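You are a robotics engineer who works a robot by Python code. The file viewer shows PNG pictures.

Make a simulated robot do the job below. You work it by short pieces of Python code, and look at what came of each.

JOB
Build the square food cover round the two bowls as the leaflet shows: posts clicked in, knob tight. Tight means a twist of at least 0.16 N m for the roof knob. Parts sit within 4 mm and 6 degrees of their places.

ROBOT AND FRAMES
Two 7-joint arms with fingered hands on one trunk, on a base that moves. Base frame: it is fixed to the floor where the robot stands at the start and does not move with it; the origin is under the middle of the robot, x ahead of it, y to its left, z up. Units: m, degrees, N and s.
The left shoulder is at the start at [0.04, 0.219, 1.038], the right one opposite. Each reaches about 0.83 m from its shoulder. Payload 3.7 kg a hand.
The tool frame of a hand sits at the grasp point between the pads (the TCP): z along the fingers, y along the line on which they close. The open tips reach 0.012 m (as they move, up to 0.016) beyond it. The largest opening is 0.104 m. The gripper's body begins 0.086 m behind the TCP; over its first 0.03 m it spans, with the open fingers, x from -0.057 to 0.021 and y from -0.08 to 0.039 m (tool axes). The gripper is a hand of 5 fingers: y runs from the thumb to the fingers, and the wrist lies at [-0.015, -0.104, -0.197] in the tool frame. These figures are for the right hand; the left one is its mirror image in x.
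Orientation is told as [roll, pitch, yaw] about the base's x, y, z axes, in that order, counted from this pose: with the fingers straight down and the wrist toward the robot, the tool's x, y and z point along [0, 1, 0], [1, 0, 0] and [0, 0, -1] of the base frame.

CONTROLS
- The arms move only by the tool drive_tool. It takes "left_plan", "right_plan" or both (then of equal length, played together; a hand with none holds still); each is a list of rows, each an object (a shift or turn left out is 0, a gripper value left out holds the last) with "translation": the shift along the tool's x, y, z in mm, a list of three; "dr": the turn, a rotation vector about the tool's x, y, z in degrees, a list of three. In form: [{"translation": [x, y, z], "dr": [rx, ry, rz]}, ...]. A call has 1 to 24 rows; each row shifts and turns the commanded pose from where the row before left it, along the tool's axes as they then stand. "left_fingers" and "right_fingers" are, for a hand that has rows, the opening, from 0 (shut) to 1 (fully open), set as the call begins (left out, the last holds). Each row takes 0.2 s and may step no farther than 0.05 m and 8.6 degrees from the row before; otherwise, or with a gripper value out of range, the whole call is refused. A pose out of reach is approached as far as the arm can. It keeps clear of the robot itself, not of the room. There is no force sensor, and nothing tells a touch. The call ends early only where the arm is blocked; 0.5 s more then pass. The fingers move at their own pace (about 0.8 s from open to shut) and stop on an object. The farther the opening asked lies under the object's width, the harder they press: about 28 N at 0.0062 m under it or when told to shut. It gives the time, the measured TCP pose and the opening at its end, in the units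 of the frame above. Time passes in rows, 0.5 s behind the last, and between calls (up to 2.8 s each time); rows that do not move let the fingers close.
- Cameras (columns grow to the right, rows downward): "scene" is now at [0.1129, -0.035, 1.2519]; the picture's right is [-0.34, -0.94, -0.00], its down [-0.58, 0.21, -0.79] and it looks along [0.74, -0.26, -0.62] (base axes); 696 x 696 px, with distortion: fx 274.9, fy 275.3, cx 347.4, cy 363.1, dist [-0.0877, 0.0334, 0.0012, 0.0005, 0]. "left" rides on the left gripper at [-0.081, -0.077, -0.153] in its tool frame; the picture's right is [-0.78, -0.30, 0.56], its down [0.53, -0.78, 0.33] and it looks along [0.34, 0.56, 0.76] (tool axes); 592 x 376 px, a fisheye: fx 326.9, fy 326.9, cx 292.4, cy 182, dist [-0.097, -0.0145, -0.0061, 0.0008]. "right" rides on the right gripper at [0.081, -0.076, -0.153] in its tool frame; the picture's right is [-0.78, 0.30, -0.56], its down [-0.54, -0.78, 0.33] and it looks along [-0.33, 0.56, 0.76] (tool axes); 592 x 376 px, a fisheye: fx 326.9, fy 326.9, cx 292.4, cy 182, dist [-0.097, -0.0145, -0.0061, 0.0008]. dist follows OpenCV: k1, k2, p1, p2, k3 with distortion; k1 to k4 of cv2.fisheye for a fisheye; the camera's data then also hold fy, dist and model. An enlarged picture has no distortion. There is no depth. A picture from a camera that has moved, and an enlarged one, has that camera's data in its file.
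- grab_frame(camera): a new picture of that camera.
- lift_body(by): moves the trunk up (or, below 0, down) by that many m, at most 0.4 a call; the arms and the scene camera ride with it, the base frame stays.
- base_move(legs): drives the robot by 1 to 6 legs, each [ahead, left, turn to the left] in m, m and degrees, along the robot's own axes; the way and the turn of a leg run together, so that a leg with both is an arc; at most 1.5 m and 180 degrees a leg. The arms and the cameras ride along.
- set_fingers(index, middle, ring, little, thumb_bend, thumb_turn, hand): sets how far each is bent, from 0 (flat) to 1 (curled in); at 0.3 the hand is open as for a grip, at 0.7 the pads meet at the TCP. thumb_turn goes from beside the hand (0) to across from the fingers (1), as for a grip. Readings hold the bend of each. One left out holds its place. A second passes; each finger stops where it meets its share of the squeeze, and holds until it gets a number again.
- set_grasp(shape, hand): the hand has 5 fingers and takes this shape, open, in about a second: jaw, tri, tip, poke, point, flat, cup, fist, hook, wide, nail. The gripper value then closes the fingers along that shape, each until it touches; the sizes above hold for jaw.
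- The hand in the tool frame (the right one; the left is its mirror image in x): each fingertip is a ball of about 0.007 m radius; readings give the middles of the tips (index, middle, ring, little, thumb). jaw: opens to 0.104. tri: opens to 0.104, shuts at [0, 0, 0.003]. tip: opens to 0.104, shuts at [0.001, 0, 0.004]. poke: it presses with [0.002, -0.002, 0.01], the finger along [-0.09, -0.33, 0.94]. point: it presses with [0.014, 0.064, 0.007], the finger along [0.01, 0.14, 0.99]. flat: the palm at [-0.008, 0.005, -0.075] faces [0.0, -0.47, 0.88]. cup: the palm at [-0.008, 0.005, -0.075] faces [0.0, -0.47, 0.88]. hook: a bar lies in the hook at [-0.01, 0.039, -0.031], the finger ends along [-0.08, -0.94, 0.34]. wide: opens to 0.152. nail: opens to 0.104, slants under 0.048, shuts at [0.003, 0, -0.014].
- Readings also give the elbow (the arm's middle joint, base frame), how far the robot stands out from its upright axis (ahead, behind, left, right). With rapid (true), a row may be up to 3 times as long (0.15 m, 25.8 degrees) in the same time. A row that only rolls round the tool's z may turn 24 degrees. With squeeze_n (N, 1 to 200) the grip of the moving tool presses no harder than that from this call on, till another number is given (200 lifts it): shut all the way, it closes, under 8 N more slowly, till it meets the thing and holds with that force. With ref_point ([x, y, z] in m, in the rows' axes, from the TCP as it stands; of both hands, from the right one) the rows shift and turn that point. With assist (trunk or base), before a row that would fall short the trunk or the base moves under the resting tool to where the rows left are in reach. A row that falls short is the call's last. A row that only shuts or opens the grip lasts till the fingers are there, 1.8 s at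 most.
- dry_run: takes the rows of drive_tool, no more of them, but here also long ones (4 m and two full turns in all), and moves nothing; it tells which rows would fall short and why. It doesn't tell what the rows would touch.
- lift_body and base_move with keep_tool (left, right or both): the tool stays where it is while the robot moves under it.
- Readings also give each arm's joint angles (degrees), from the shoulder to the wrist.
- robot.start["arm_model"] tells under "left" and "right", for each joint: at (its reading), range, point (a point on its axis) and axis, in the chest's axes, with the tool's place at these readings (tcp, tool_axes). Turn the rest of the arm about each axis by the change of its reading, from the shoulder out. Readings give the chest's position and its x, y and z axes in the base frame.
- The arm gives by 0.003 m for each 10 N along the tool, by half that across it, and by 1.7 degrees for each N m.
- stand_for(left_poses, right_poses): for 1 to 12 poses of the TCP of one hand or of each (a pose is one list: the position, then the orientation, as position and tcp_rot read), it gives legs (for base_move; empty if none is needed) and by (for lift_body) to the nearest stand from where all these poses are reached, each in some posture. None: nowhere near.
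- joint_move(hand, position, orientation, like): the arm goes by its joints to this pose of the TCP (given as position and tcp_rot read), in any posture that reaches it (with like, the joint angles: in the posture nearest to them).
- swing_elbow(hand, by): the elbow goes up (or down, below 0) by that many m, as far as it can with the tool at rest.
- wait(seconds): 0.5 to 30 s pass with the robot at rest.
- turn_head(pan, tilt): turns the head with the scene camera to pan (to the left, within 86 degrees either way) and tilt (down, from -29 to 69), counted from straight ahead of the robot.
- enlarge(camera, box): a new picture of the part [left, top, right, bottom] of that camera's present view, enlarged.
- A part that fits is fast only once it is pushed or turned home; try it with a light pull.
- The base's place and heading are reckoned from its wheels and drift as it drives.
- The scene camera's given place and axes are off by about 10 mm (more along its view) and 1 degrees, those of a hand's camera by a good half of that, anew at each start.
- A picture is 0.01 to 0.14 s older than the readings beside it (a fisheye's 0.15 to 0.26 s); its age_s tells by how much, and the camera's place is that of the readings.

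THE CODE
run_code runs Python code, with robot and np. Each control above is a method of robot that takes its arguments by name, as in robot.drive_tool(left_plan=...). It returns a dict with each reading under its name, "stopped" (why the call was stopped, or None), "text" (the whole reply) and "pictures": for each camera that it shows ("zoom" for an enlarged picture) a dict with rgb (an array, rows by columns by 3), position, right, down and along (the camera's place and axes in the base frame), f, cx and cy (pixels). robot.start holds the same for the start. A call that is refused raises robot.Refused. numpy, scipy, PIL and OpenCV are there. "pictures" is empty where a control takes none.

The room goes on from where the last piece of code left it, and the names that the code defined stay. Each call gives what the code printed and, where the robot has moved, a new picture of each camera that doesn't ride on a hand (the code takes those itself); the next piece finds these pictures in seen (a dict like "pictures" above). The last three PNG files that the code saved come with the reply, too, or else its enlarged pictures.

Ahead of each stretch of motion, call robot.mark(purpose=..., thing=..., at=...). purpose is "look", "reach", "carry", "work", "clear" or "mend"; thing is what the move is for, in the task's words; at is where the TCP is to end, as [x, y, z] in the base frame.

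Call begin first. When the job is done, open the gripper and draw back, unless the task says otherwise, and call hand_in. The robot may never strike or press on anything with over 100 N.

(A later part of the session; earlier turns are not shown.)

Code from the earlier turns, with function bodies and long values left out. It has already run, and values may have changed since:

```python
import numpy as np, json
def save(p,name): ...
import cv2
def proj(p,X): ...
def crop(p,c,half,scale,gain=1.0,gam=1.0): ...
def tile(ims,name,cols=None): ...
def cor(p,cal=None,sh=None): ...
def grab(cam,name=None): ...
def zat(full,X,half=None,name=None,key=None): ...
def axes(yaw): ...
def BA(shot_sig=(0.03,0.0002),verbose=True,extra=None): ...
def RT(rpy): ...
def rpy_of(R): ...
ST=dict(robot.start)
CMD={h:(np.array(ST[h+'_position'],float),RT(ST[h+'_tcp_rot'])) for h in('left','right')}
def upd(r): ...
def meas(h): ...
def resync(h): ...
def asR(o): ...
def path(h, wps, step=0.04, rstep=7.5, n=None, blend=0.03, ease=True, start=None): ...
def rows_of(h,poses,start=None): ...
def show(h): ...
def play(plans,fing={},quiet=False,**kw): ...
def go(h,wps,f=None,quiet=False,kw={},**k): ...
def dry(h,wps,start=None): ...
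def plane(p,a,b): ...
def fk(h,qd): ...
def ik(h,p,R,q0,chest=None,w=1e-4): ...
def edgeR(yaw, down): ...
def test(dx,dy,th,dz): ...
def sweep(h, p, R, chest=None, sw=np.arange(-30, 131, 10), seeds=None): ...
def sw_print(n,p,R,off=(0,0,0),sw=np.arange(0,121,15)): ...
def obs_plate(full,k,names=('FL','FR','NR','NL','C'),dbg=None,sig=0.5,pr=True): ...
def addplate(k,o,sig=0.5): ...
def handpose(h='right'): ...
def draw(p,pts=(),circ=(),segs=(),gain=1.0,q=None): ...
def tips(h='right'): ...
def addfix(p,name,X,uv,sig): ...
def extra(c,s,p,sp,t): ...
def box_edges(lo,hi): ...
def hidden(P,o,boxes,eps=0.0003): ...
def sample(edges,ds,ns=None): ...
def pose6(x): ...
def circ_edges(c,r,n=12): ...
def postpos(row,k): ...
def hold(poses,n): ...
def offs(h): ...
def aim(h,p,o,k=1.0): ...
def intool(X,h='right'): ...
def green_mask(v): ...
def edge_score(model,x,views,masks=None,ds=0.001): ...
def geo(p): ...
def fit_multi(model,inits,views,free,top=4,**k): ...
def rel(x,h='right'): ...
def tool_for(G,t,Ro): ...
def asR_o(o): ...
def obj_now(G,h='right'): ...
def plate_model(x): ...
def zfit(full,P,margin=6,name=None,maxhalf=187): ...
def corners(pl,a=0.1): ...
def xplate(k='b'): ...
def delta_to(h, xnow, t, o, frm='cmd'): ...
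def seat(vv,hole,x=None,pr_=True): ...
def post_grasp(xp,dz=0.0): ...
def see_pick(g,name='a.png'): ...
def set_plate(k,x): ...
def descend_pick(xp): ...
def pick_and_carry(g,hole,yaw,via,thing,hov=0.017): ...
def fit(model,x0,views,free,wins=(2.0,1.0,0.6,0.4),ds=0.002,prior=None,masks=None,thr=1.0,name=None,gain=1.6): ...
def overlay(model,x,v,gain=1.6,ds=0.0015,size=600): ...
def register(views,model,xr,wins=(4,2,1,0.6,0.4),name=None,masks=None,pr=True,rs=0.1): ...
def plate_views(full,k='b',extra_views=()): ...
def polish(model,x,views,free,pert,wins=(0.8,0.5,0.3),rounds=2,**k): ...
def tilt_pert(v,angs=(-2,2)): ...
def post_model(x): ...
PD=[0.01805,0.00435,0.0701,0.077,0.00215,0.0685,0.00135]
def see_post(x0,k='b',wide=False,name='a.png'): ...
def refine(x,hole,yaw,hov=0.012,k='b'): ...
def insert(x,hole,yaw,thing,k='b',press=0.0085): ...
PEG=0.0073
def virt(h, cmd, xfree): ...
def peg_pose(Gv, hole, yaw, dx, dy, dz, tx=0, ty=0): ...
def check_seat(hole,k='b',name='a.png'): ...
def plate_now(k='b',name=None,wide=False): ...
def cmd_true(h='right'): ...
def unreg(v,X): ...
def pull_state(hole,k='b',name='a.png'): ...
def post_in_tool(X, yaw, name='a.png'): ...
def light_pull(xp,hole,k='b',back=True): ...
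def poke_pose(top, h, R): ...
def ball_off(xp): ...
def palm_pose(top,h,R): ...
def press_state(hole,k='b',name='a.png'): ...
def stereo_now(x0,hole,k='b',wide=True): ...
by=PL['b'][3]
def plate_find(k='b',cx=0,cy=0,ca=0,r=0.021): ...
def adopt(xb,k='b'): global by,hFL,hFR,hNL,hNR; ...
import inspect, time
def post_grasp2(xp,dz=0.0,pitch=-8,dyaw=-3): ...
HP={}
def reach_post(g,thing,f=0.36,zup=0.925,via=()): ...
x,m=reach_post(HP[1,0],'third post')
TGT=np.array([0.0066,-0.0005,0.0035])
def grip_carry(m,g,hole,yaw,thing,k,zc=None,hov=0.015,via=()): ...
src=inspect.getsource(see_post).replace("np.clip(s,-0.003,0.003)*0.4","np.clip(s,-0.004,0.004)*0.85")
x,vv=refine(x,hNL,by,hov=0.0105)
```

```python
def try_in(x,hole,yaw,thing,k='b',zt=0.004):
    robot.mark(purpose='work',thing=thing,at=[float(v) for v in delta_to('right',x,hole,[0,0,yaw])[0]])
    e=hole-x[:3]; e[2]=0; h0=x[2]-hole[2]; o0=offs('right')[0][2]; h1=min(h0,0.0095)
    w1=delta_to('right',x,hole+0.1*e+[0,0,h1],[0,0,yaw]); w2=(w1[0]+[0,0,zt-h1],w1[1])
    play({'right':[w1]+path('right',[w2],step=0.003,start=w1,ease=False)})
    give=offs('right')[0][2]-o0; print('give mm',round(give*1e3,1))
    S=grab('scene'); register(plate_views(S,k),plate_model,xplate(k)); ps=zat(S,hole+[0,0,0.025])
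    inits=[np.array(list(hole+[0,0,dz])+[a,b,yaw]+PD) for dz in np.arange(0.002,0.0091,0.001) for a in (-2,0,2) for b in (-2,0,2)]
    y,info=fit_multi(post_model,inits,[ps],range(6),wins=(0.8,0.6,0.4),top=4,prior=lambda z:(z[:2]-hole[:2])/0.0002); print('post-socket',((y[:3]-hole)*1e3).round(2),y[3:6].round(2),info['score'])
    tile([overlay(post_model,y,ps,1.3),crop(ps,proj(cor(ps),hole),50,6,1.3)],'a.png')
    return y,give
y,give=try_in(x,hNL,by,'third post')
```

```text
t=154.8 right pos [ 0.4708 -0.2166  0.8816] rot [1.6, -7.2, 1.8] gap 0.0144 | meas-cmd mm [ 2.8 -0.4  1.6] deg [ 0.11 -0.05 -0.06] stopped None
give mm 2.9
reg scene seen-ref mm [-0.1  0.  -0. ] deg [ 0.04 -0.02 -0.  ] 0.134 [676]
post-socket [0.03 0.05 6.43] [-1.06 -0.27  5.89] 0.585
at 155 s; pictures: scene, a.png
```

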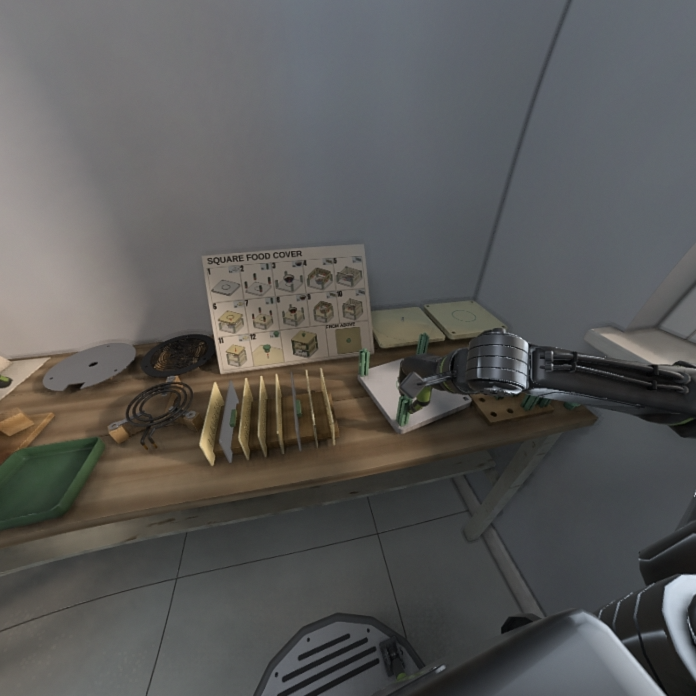

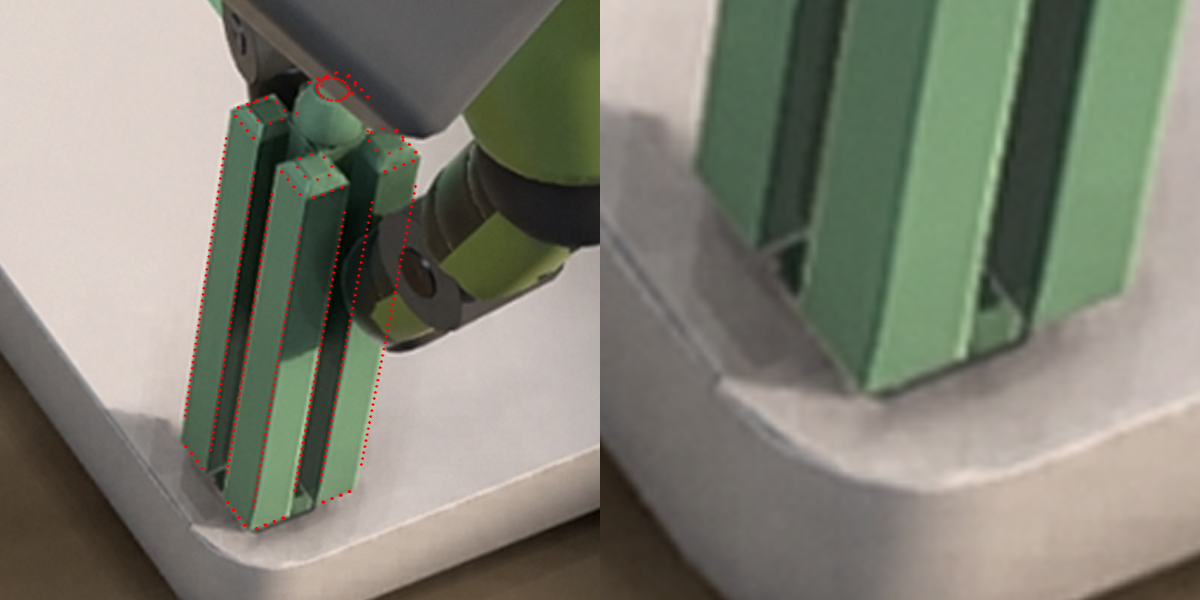

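```python
x2,vv=see_post(list(hNL+[0,0,0.007])+[-1,0,by],'b',name='b.png'); ex,ey=axes(by); d=x2[:3]-hNL; print('foot in plate axes',round(d@ex*1e3,2),round(d@ey*1e3,2),round(d[2]*1e3,2),x2[3:6])
pr,ps,S,Rr=vv
def pegview(v,hole,x,half,sc):
    c=proj(cor(v),hole); im=np.ascontiguousarray(crop(v,c,half,sc,1.4)); ex,ey=axes(by)
    P=[hole+0.00525*(a*ex+b*ey) for a,b in((1,1),(1,-1),(-1,-1),(-1,1))]; uv=(proj(cor(v),np.array(P))-c+half)*sc
    for u in uv: cv2.circle(im,(int(u[0]),int(u[1])),2,(255,0,0),-1)
    return im
tile([pegview(pr,hNL,x2,75,4),pegview(ps,hNL,x2,43,7)],'a.png')
```

```text
reg scene seen-ref mm [-0.1 -0.  -0.1] deg [ 0.04 -0.03 -0.  ] 0.14 [676]
reg right seen-ref mm [-1.1  1.3 -1.2] deg [ 0.17 -0.24  0.19] 0.088 [259, 176, 93, 169, 174]
right [ 0.4724 -0.2107  0.826  -0.2804 -0.0696  6.1264] 0.679 | scene says along ray mm 1.8 miss [0.1, 0.1] 0.594
foot in plate axes 0.33 0.53 6.11 [-0.2804 -0.0696  6.1264]
at 155 s; pictures: b.png, a.png
```

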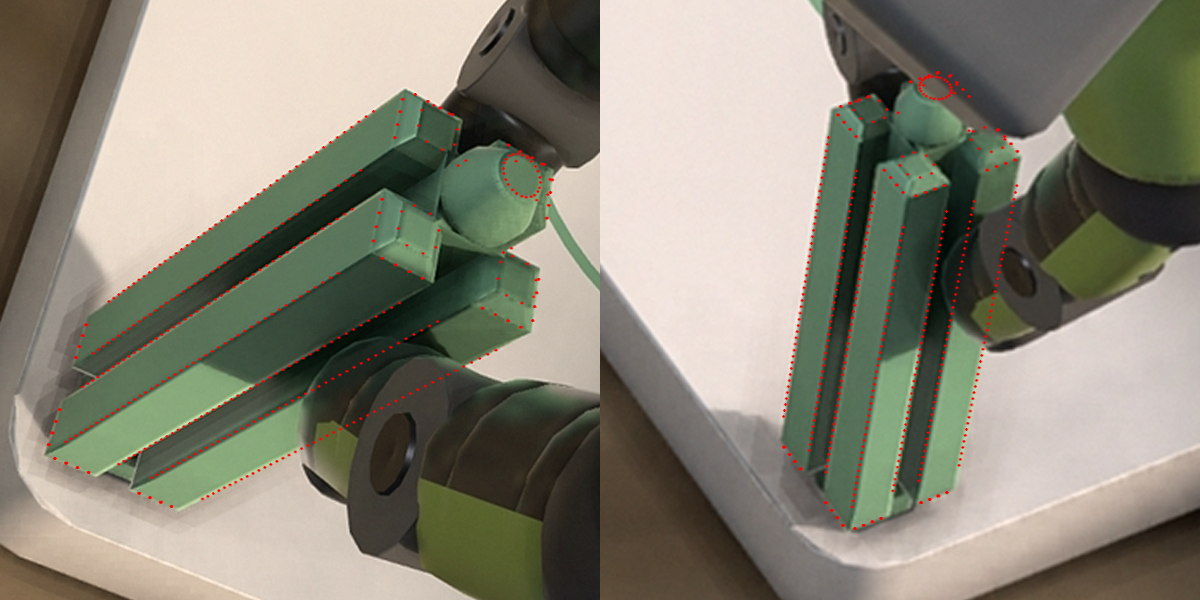

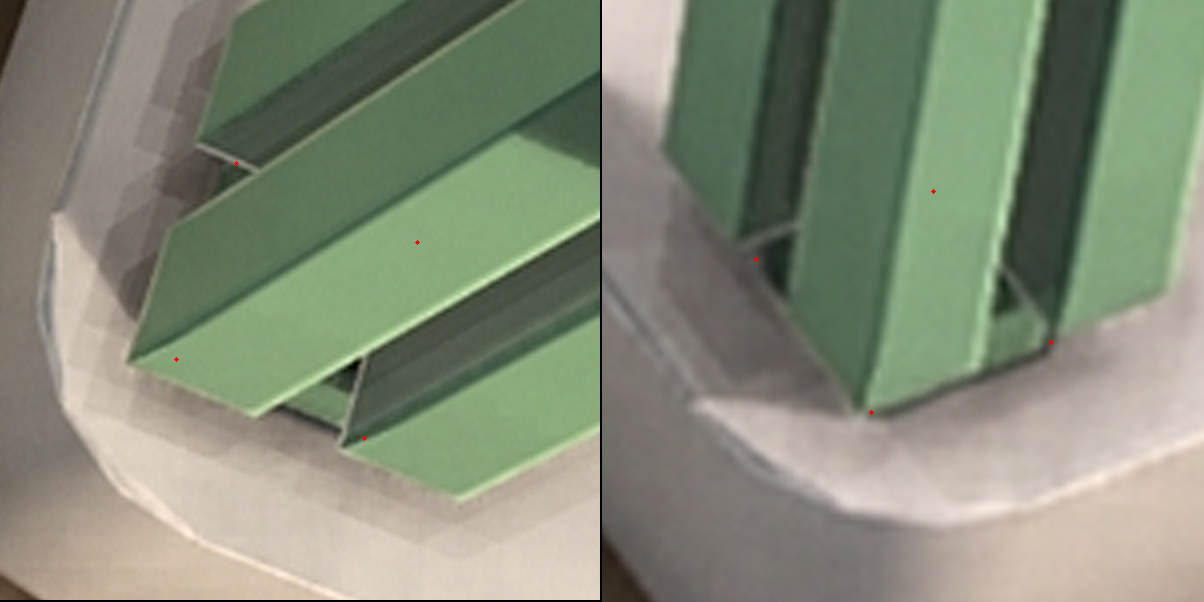

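```python
def corner_in(xfree,hole,yaw,sx,sy,k='b'):
    # sx, sy: the way the peg has to slide, in the plate's axes
    Gv=virt('right',CMD['right'],xfree); mm=1e-3; t=1.8
    seq=[(0.3,0.2,-1.3,t),(1.2,1.0,-1.5,t),(1.2,1.0,-1.8,t/3),(0.6,0.6,-2.6,0),(0.2,0.2,-4.0,0)]
    ps=[peg_pose(Gv,hole,yaw,sx*a*mm,sy*b*mm,dz*mm,sx*tt,sy*tt) for a,b,dz,tt in seq]
    play({'right':ps}); return Gv
def in_state(hole,yaw,k='b'):
    S=grab('scene'); ps=zat(S,hole+[0,0,0.025]); x0=xplate(k)
    xb,info=fit(plate_model,x0,plate_views(S,k),range(6),wins=(3,1.5,0.8,0.4),prior=lambda z:(z[2:5]-x0[2:5])/[0.001,0.1,0.1]*0.5); print('plate moved',((xb[:3]-x0[:3])*1e3).round(1),(xb[3:6]-x0[3:6]).round(2),info['med'])
    hp=pose6(xb)[1]+pose6(xb)[0]@pose6(x0)[0].T@(hole-x0[:3])
    inits=[np.array(list(hp+[0,0,dz])+[a,b,yaw]+PD) for dz in np.arange(0.0,0.0081,0.001) for a in (-2,0,2) for b in (-2,0,2)]
    y,info=fit_multi(post_model,inits,[ps],range(6),wins=(0.8,0.6,0.4),top=4,prior=lambda z:(z[:2]-hp[:2])/0.0002); print('post-socket',((y[:3]-hp)*1e3).round(2),y[3:6].round(2),info['score'])
    tile([overlay(post_model,y,ps,1.3),crop(ps,proj(cor(ps),hp),50,6,1.3)],'a.png'); return y,hp
Gv=corner_in(np.r_[hNL+[0.0001,0.0003,0.004],0,0,by],hNL,by,-1,-1); y,hp=in_state(hNL,by)
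```

```text
t=156.0 right pos [ 0.4686 -0.2179  0.8789] rot [1.7, -7.2, 1.8] gap 0.0141 | meas-cmd mm [ 0.9 -1.2 -0.4] deg [ 0.21 -0.05 -0.05] stopped None
plate moved [ 0.1  0.  -0.1] [ 0.05 -0.02  0.06] 0.122
post-socket [0.04 0.07 0.48] [1.34 1.8  5.91] 0.594
at 156 s; pictures: scene, a.png
```

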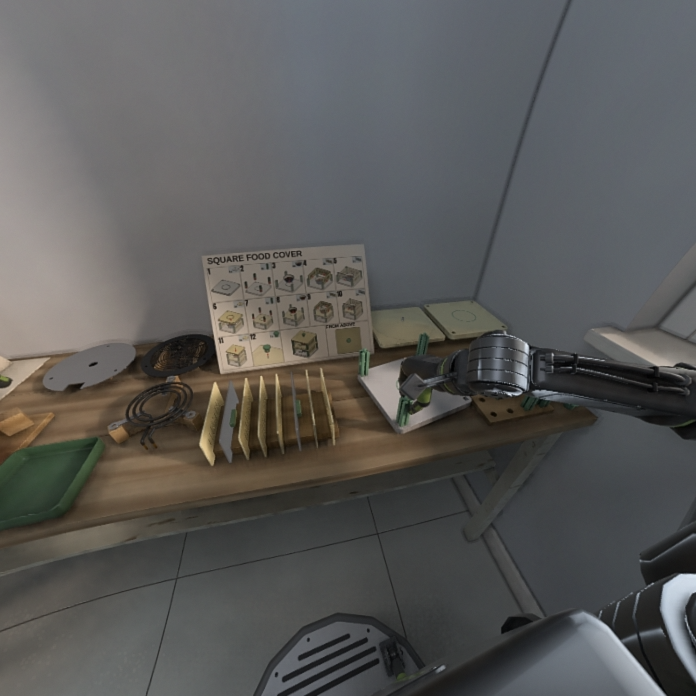

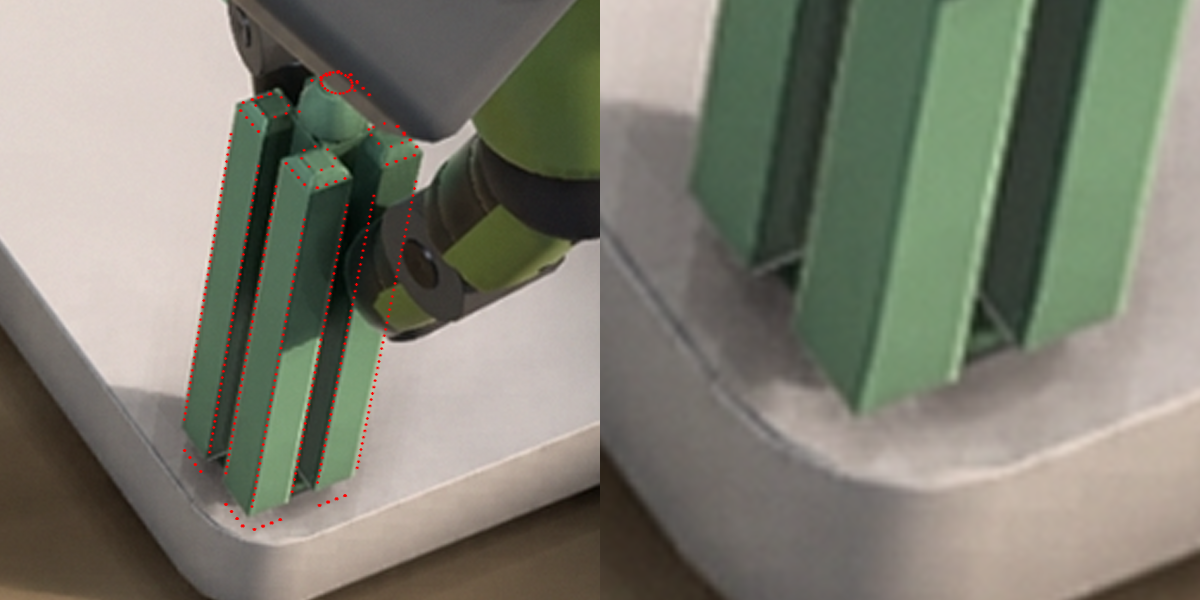

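```python
def press_pull(Gv,hole,yaw,k='b',press=0.0085,pull=0.0028):
    ws=peg_pose(Gv,hole,yaw,0,0,-PEG); o0=offs('right')[0].copy()
    ps=[ws]+[(ws[0]+np.array([-0.0008,0.0003,-press])*i/3,ws[1]) for i in (1,2,3)]
    play({'right':hold(ps,1)}); print('give',((offs('right')[0]-o0)*1e3).round(1))
    xb,y=check_seat(hole,k,name='b.png')
    play({'right':[(ws[0]+[0,0,z],ws[1]) for z in (-0.004,0,pull,pull)]}); pull_state(hole,k)
    return ws
ws=press_pull(Gv,hNL,by)
```

```text
t=157.1 right pos [ 0.4696 -0.2172  0.8731] rot [1.7, -7.8, 1.8] gap 0.0146 | meas-cmd mm [ 2.5 -1.   5.6] deg [ 0.23 -0.65 -0.05] stopped None
give [1.6 0.2 6. ]
plate moved [ 0.5 -0.2 -0.6] [ 0.11 -0.14  0.1 ] 0.122
scene off mm [0.01 0.02 0.51] [-0.3  -0.13  5.61] 0.545
t=158.2 right pos [ 0.4702 -0.2168  0.8759] rot [1.7, -7.2, 1.9] gap 0.014 | meas-cmd mm [ 2.3 -0.3 -2.9] deg [ 0.21 -0.05  0.05] stopped None
plate [ 0.2 -0.   0.4] [0.21 0.47 0.22] 0.126 socket moved [-0.1 -0.4  1.5]
post-socket [0.13 0.19 0.5 ] [-0.59  0.52  5.26] 0.57
at 158 s; pictures: scene, b.png, a.png
```

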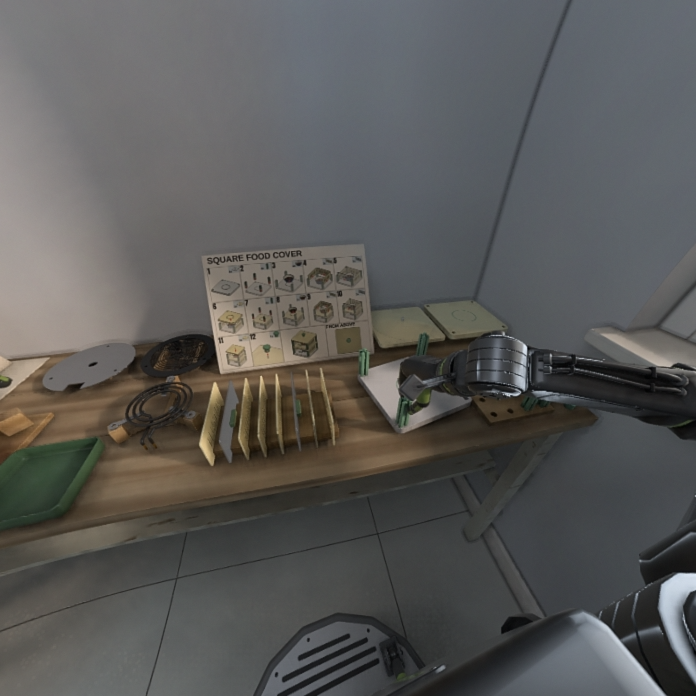

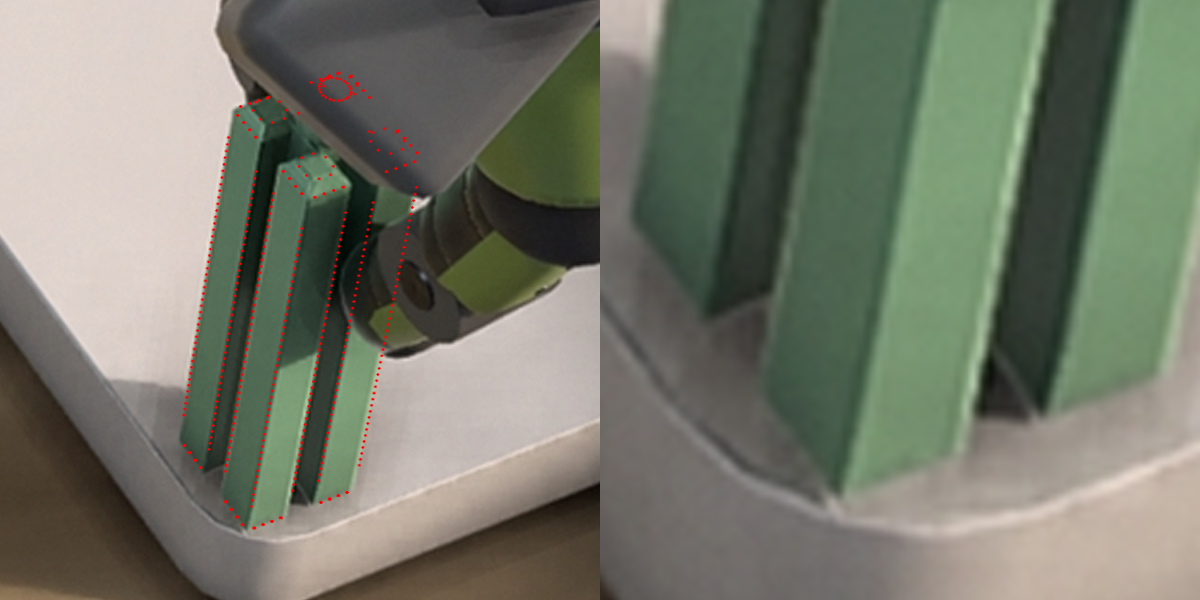

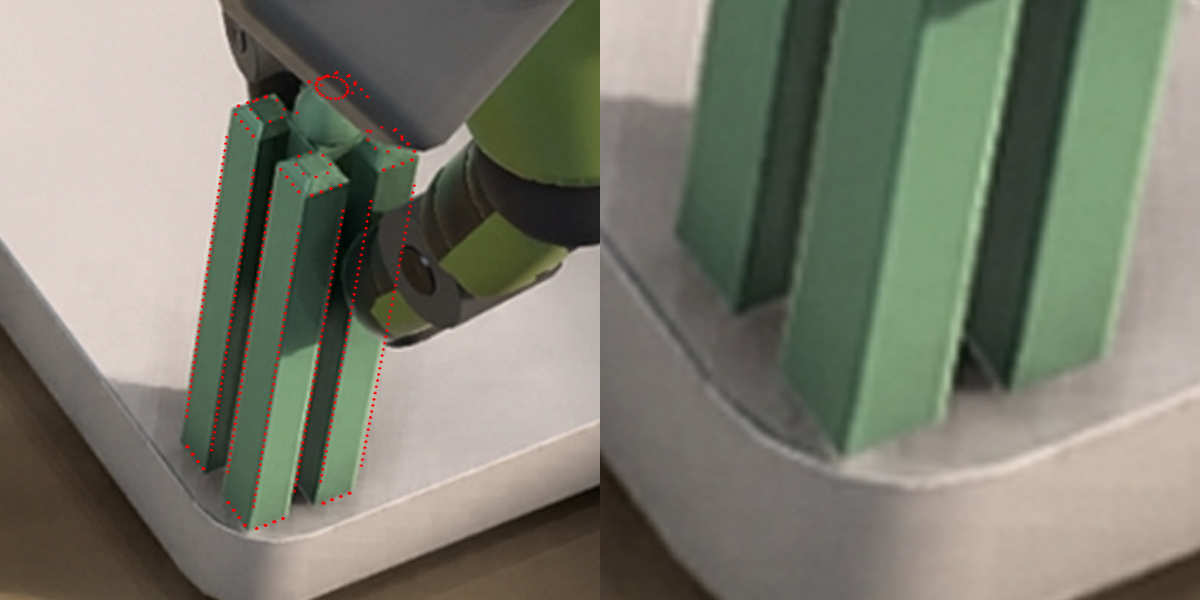

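```python
def release_post(ws,hole,thing,k='b',f=0.3):
    c1=ws[0]+[0,0,-0.0003]; S0_=ws[1]
    robot.mark(purpose='clear',thing=thing,at=[float(v) for v in c1+[0,0,0.05]])
    play({'right':[(c1,S0_)]},{'right':0.0},squeeze_n=2,quiet=True)
    play({'right':[(c1,S0_)]*2},{'right':f})
    t=ST['right_fingertips']; print(t[0],t[4]); xb=plate_now(k)
    S=grab('scene'); Rr=grab('right'); X=hole+[0,0,0.055]; tile([crop(zat(Rr,X,70),(296,296),296,1.0,1.4),crop(zat(S,X),(348,348),150,2,1.4)],'a.png')
    return xb
xb=release_post(ws,hNL,'third post')
```

```text
t=160.4 right pos [ 0.4704 -0.2159  0.8751] rot [1.6, -7.2, 1.8] gap 0.0292 | meas-cmd mm [ 2.5  0.6 -0.6] deg [ 0.11 -0.05 -0.06] stopped None
[0.0017, 0.0231, 0.0055] [-0.0001, -0.0225, 0.0033]
plate moved [0.1 0.7] -0.36 0.114 0.36
at 160 s; pictures: scene, a.png
```

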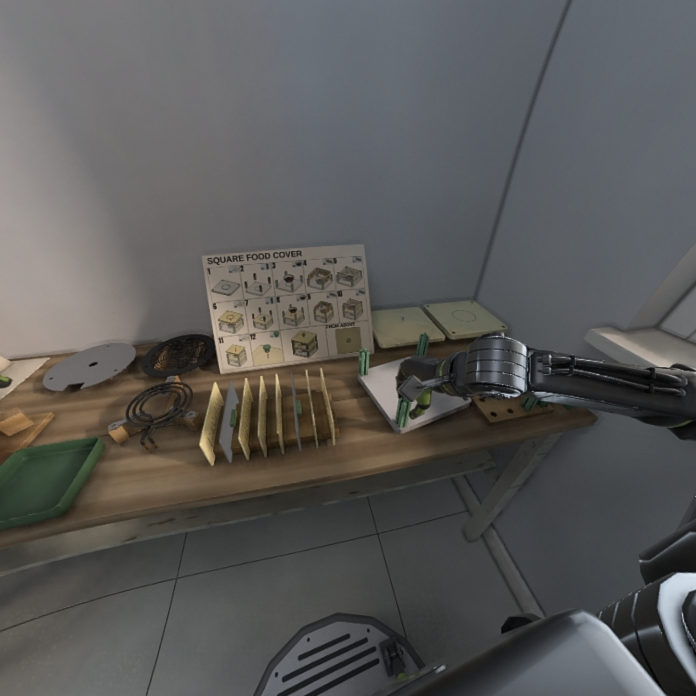

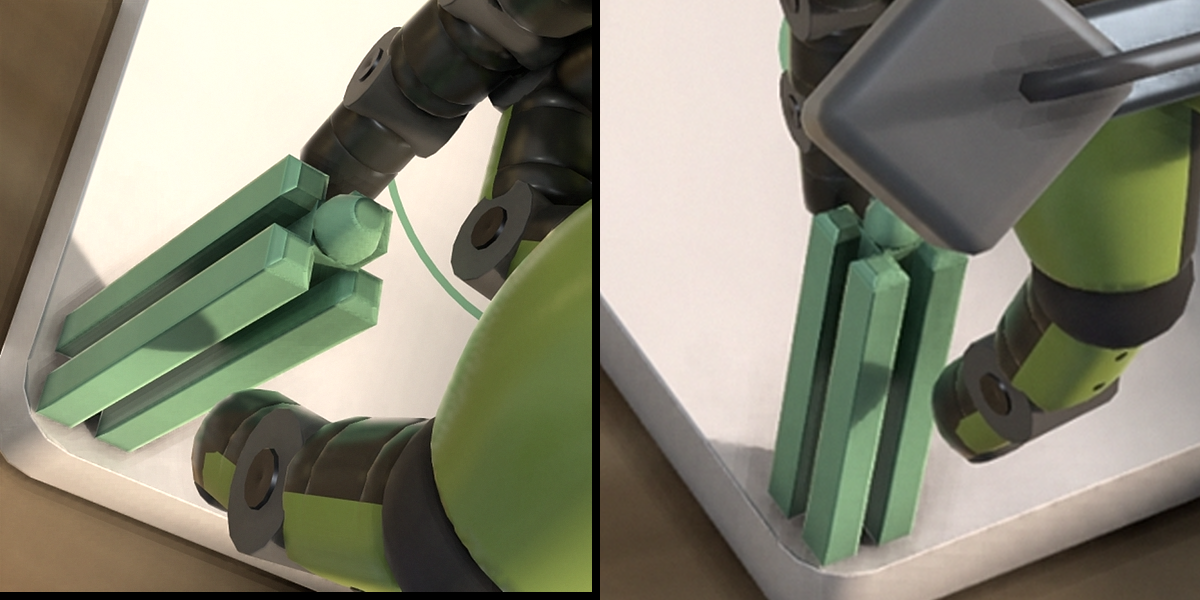

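```python
adopt(xb)
x,m=reach_post(HP[1,1],'fourth post'); xb=plate_now(); adopt(xb); RB1=grab('right','b.png')
```

```text
13
t=163.1 right pos [ 0.4737 -0.4761  0.8695] rot [0.1, -8.1, -13.2] gap 0.0373 | meas-cmd mm [ 1.8 -2.1 -1.6] deg [ 0.07 -0.12  0.42] stopped None
post seen off [ 0.8 -0.  -0.5] -6.1 0.702 tip in tool [  8.1   4.1 -17.9]
axis in tool [8.1 1.  3.9]
plate moved [ 0.  -0.1] -0.02 0.085 0.807
at 163 s; pictures: scene, a.png, b.png
```

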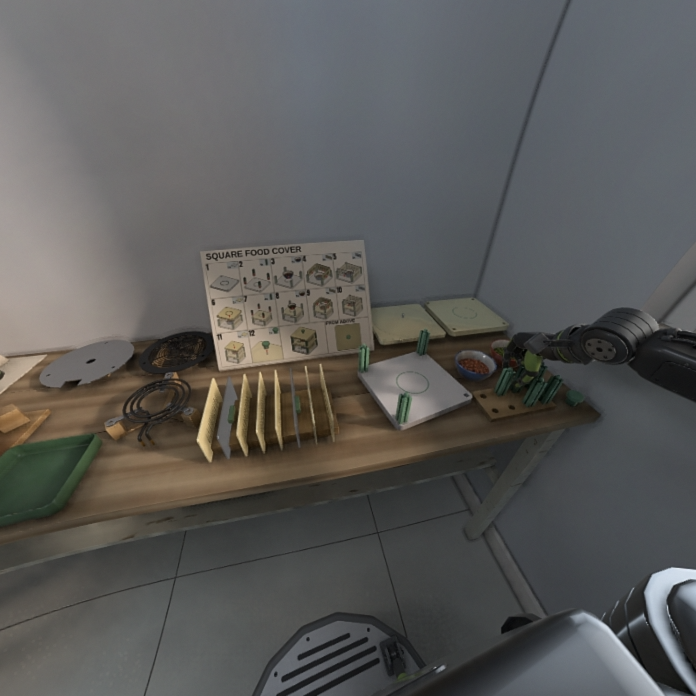

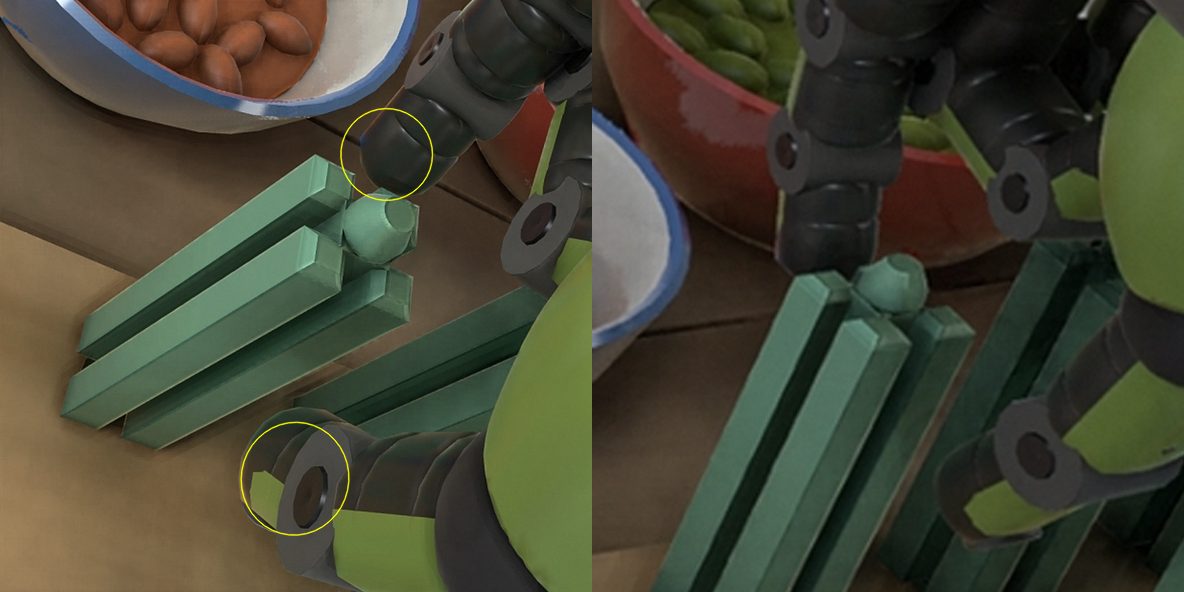

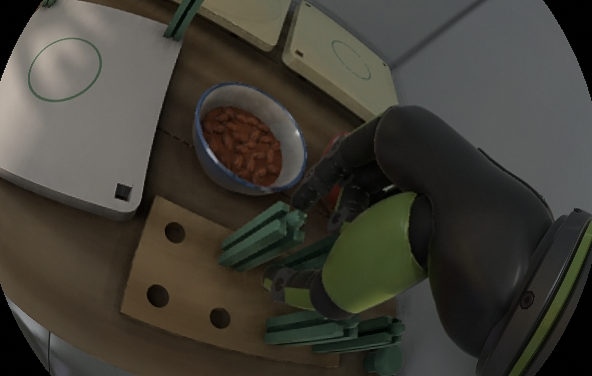

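```python
S=grab('scene'); Rr=grab('right'); register(plate_views(S,'b'),plate_model,xplate('b')); register(plate_views(Rr,'b'),plate_model,xplate('b'))
BV=[zat(S,np.array([0.58,-0.47,0.83])),zat(Rr,np.array([0.58,-0.47,0.83]),80)]; tile([b['rgb'] for b in BV],'b.png')
TGT=np.array([0.0072,-0.0005,0.0035])
x,vv=grip_carry(m,HP[1,1],hNR,by,'fourth post','b')
```

```text
reg scene seen-ref mm [-0.2  0.2  0.3] deg [0.04 0.   0.02] 0.079 [823]
reg right seen-ref mm [ 1.2 -0.5 -0. ] deg [ 0.01 -0.06 -0.06] 0.049 [436, 210, 150, 420]
t=165.3 right pos [ 0.4751 -0.4767  0.8703] rot [0.1, -8.1, -13.2] gap 0.0079 | meas-cmd mm [ 1.5 -3.1 -0.6] deg [ 0.07 -0.12  0.42] stopped None
[0.0013, 0.0101, 0.003] [0.0001, -0.0058, 0.0017]
t=167.5 right pos [ 0.4922 -0.3917  0.8945] rot [0.0, -8.2, -0.7] gap 0.0003 | meas-cmd mm [ 3.  -1.9  1.4] deg [-0.1  -0.1   0.13] stopped None
reg scene seen-ref mm [-0.3  0.3  0.4] deg [0.05 0.01 0.01] 0.073 [821]
reg right seen-ref mm [0.4 0.9 1.2] deg [ 0.09 -0.09  0.03] 0.06 [111, 353, 175, 137, 340, 304, 255]
right [ 0.4877 -0.3818  0.8346  2.5544  0.3696  4.9936] 0.221 | scene says along ray mm -0.9 miss [0.1, 0.1] 0.154
post - socket mm [-3.4   2.05 16.66] [2.55 0.37 4.99]
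at 168 s; pictures: scene, b.png, a.png
```

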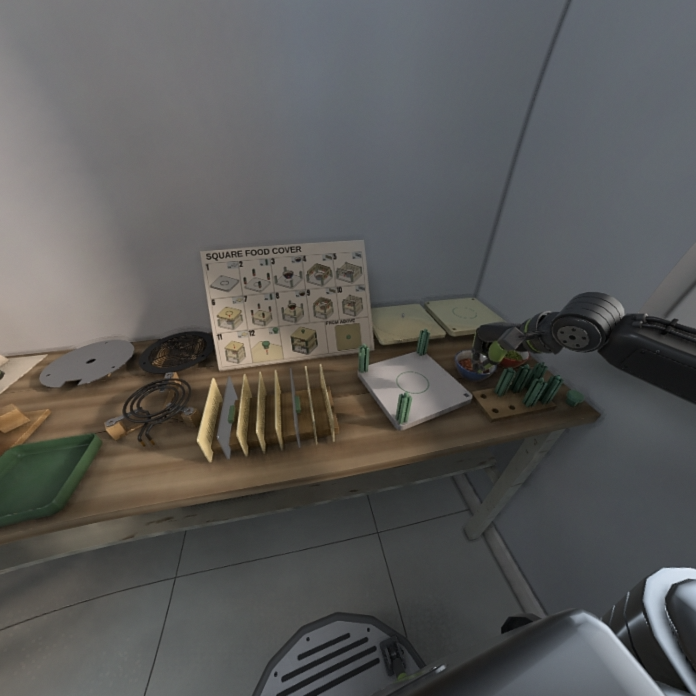

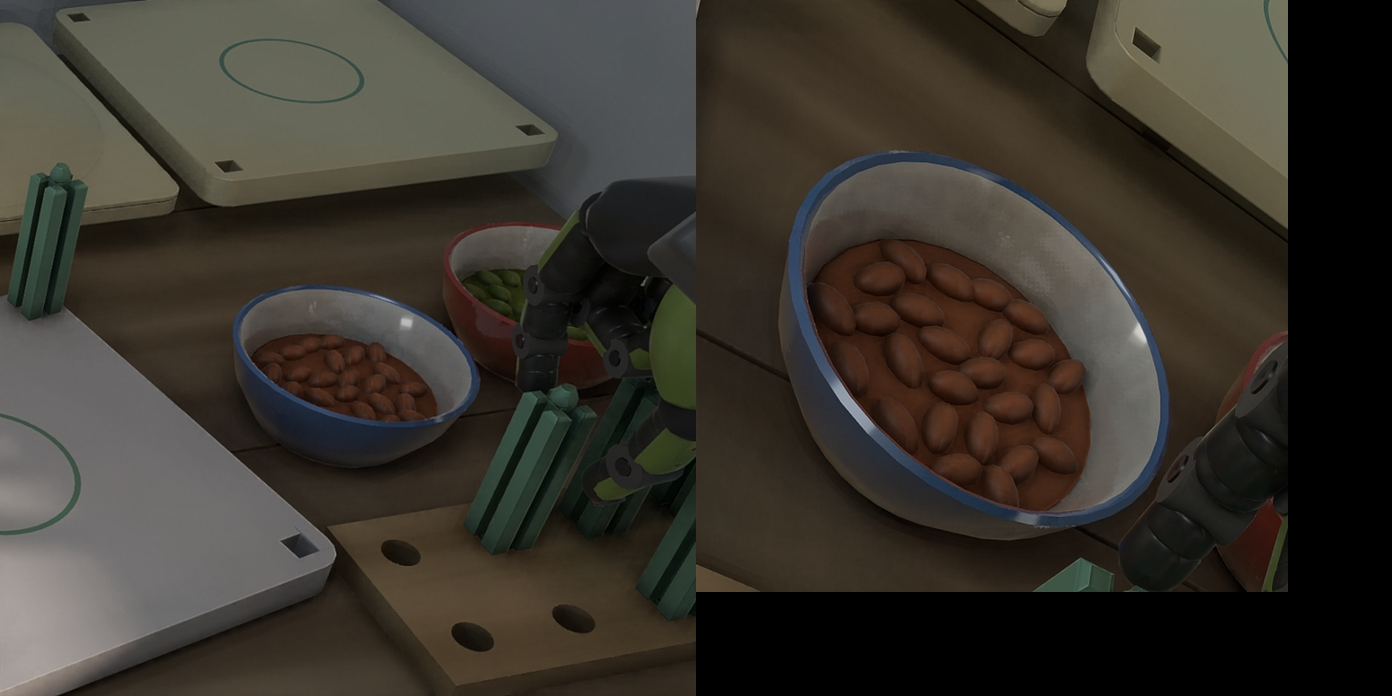

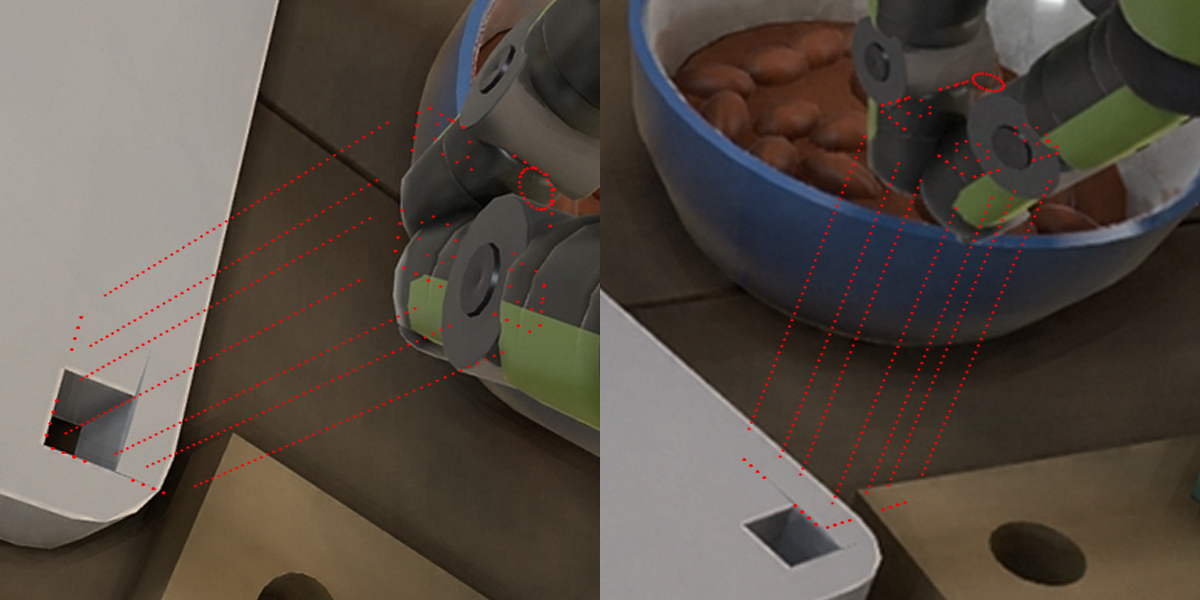

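```python
S=grab('scene'); register(plate_views(S,'b'),plate_model,xplate('b')); g=HP[1,1]; ps=zat(S,g[:3]+[0,0,0.04])
inits=[np.array(list(g[:3]+[dx,dy,0])+[a,0,yw]+PD) for dx in np.arange(-.003,.0031,.001) for dy in np.arange(-.003,.0031,.001) for yw in range(-51,40,5) for a in (-3,0)]
x,info=fit_multi(post_model,inits,[ps],[0,1,3,4,5],wins=(1,0.6,0.4),top=5); print(x[:6],((x[:3]-g[:3])*1e3).round(1),info['score'])
Rr=grab('right'); pr=zat(Rr,g[:3]+[0,0,0.04],70)
tile([overlay(post_model,x,ps,1.6),crop(ps,(348,348),348,600/696,1.6)],'a.png'); save(Rr,'b.png')
```

```text
reg scene seen-ref mm [-0.3  0.3  0.4] deg [0.06 0.01 0.01] 0.075 [826]
[ 0.4764 -0.4692  0.8112 -0.4927 -0.1343  7.0394] [ 0.1 -0.6  0. ] 0.733
at 168 s; pictures: a.png, b.png
```

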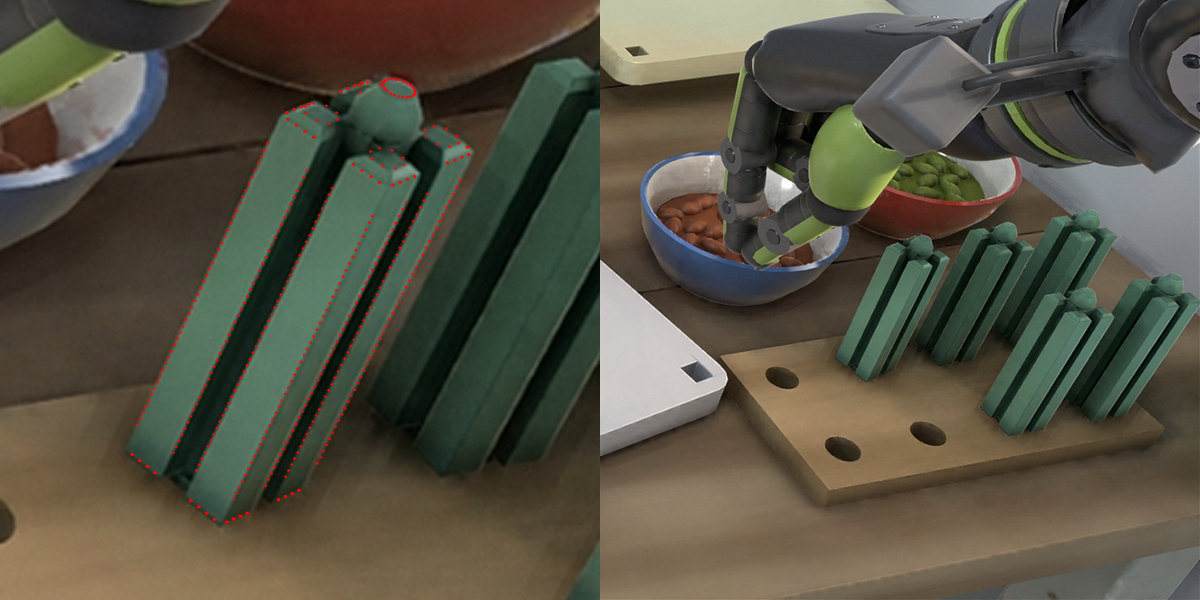

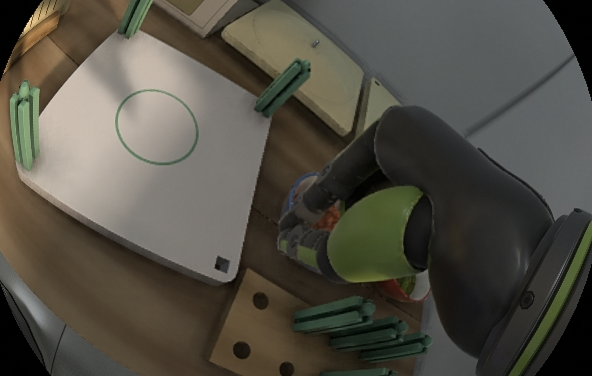

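```python
HP[1,1]=np.r_[x[:3],0,0,x[5]]
TGT=np.array([0.0059,-0.0005,0.0035])
def reach_post(g,thing,f=0.36,zup=0.925,via=(),purpose='reach',rise=0.045):
    w=post_grasp2(g,dyaw=-5); c0,S0_=CMD['right']; w=(w[0]-np.array([0.0015,-0.002,-0.001]),w[1])
    robot.mark(purpose=purpose,thing=thing,at=[float(v) for v in w[0]])
    wps=[(np.r_[c0[:2],max(zup,c0[2]+rise)],S0_)]+list(via)+[(np.r_[w[0][:2],zup],w[1]),w]
    ps=path('right',wps,step=0.04,blend=0.03); ps=hold(ps,3); print(len(ps)); play({'right':ps},{'right':f},squeeze_n=15)
    x=post_in_tool(np.array(g[:3]),g[5]); m=intool(x[:3]+[0,0,0.055]); print('axis in tool',(m*1e3).round(1)); return x,m
def centre_close(m):
    p,R=meas('right'); ps_=p+R@(m-TGT); tol=np.array([0.0008,0.0015,0.002])
    for i in range(3):
        p,R=meas('right'); e=R.T@(ps_-p)
        if (np.abs(e)<tol).all(): break
        c0,S0_=CMD['right']; play({'right':[(c0+R@e,S0_)]},quiet=True)
    print('left over',(meas('right')[1].T@(ps_-meas('right')[0])*1e3).round(1),'after',i)
    play({'right':[CMD['right']]},{'right':0.0},squeeze_n=15); t=ST['right_fingertips']; print(t[0],t[4])
    return 0.0115<ST['right_finger_gap']<0.018
x,m=reach_post(HP[1,1],'fourth post',zup=0.918,purpose='mend',rise=0.02)
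```

```text
8
t=169.2 right pos [ 0.4753 -0.4732  0.8714] rot [0.0, -8.0, 1.8] gap 0.0372 | meas-cmd mm [ 1.2 -0.1  0.3] deg [ 0.    0.   -0.24] stopped None
post seen off [ 0.7  1.6 -1.2] 7.8 0.72 tip in tool [  5.6   4.2 -15.2]
axis in tool [5.6 1.1 6.6]
at 169 s; pictures: scene, a.png
```

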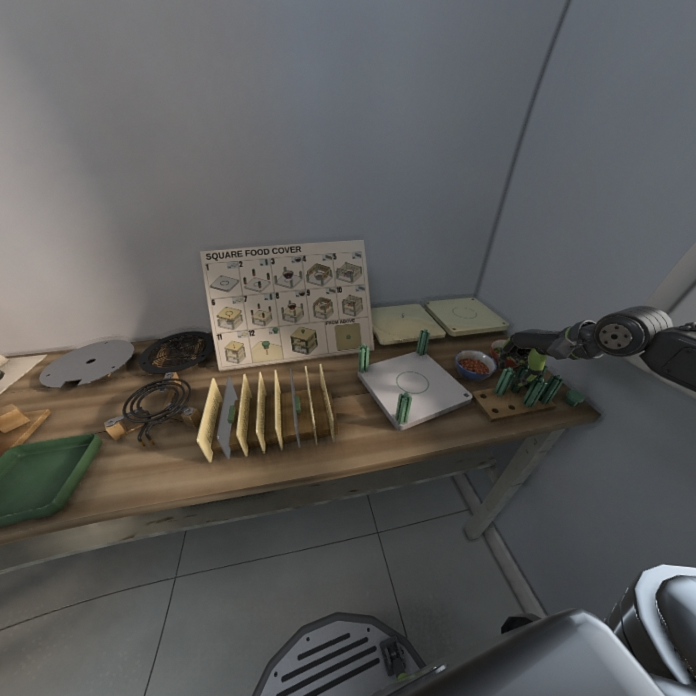

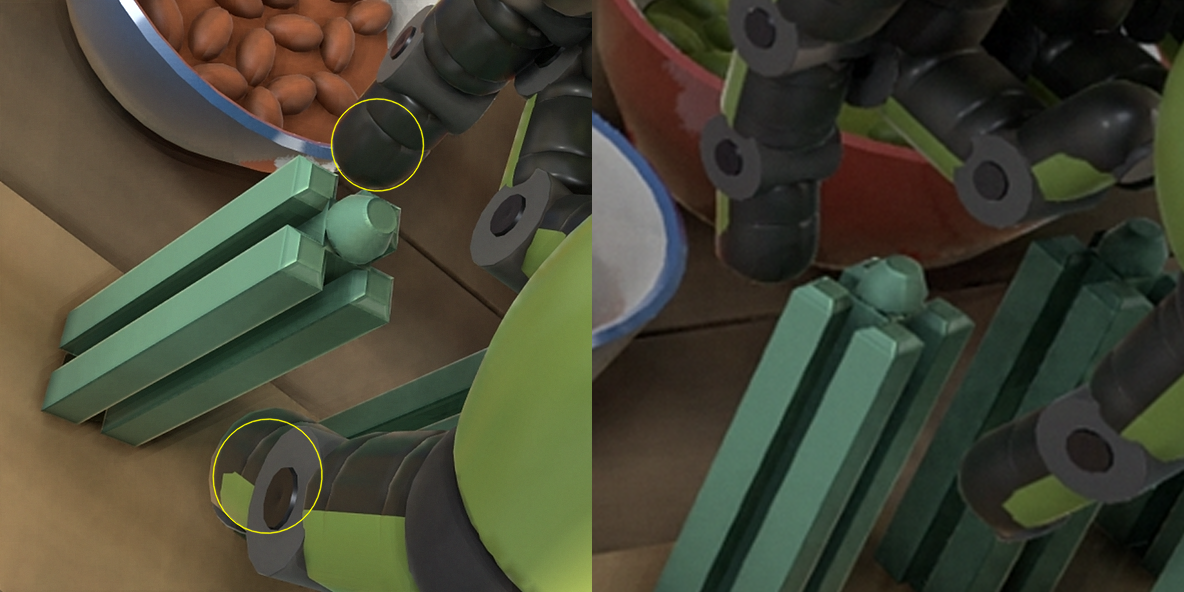

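```python
def carry_post(g,hole,yaw,thing,k,zc=None,hov=0.014,via=()):
    c1,S0_=CMD['right']; p,R=meas('right'); Ro=asR_o([0,0,g[5]])
    G=(TGT+R.T@np.array([0.002,0,-0.054]),R.T@Ro)
    w=tool_for(G,hole+[0,0,hov],[0,0,yaw]); w=(w[0]-[0.002,-0.0008,-0.0],w[1])
    robot.mark(purpose='carry',thing=thing,at=[float(v) for v in tool_for(G,hole,[0,0,yaw])[0]])
    up=[(c1+[0,0,0.005],S0_),(c1+[0,0,0.014],S0_)]; zc=zc or w[0][2]+0.022
    wps=[(np.r_[c1[:2],zc],S0_)]+list(via)+[(np.r_[w[0][:2],zc],w[1]),w]
    play({'right':hold(up+path('right',wps,start=up[-1],step=0.04,blend=0.02),3)})
    x,vv=see_post(obj_now(G),k,wide=True); print('post - socket mm',((x[:3]-hole)*1e3).round(2),x[3:6].round(2)); return x,vv
ok=centre_close(m)
if ok: x,vv=carry_post(HP[1,1],hNR,by,'fourth post','b')
```

```text
left over [ 0.1 -0.3 -0.6] after 1
t=171.5 right pos [ 0.4772 -0.4736  0.868 ] rot [0.1, -7.9, 1.8] gap 0.0134 | meas-cmd mm [ 1.1 -0.3 -0.2] deg [ 0.1   0.1  -0.23] stopped None
[0.0011, 0.0119, 0.0036] [0.0002, -0.0147, 0.0016]
t=173.7 right pos [ 0.4899 -0.3914  0.8902] rot [0.2, -7.7, 0.8] gap 0.013 | meas-cmd mm [ 3.  -2.7  0.1] deg [0.1  0.2  0.31] stopped None
reg scene seen-ref mm [-0.2  0.3  0.4] deg [0.05 0.01 0.01] 0.081 [809]
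reg right seen-ref mm [ 1.3  1.9 -0.9] deg [ 0.03 -0.03 -0.01] 0.075 [73, 351, 170, 94, 643, 301, 247]
right [ 0.4909 -0.3783  0.8336  2.1623 -0.3387  5.755 ] 0.731 | scene says along ray mm 1.7 miss [0.2, 0.2] 0.719
post - socket mm [ 0.66  4.86 13.82] [ 2.16 -0.34  5.76]
at 174 s; pictures: scene, a.png
```

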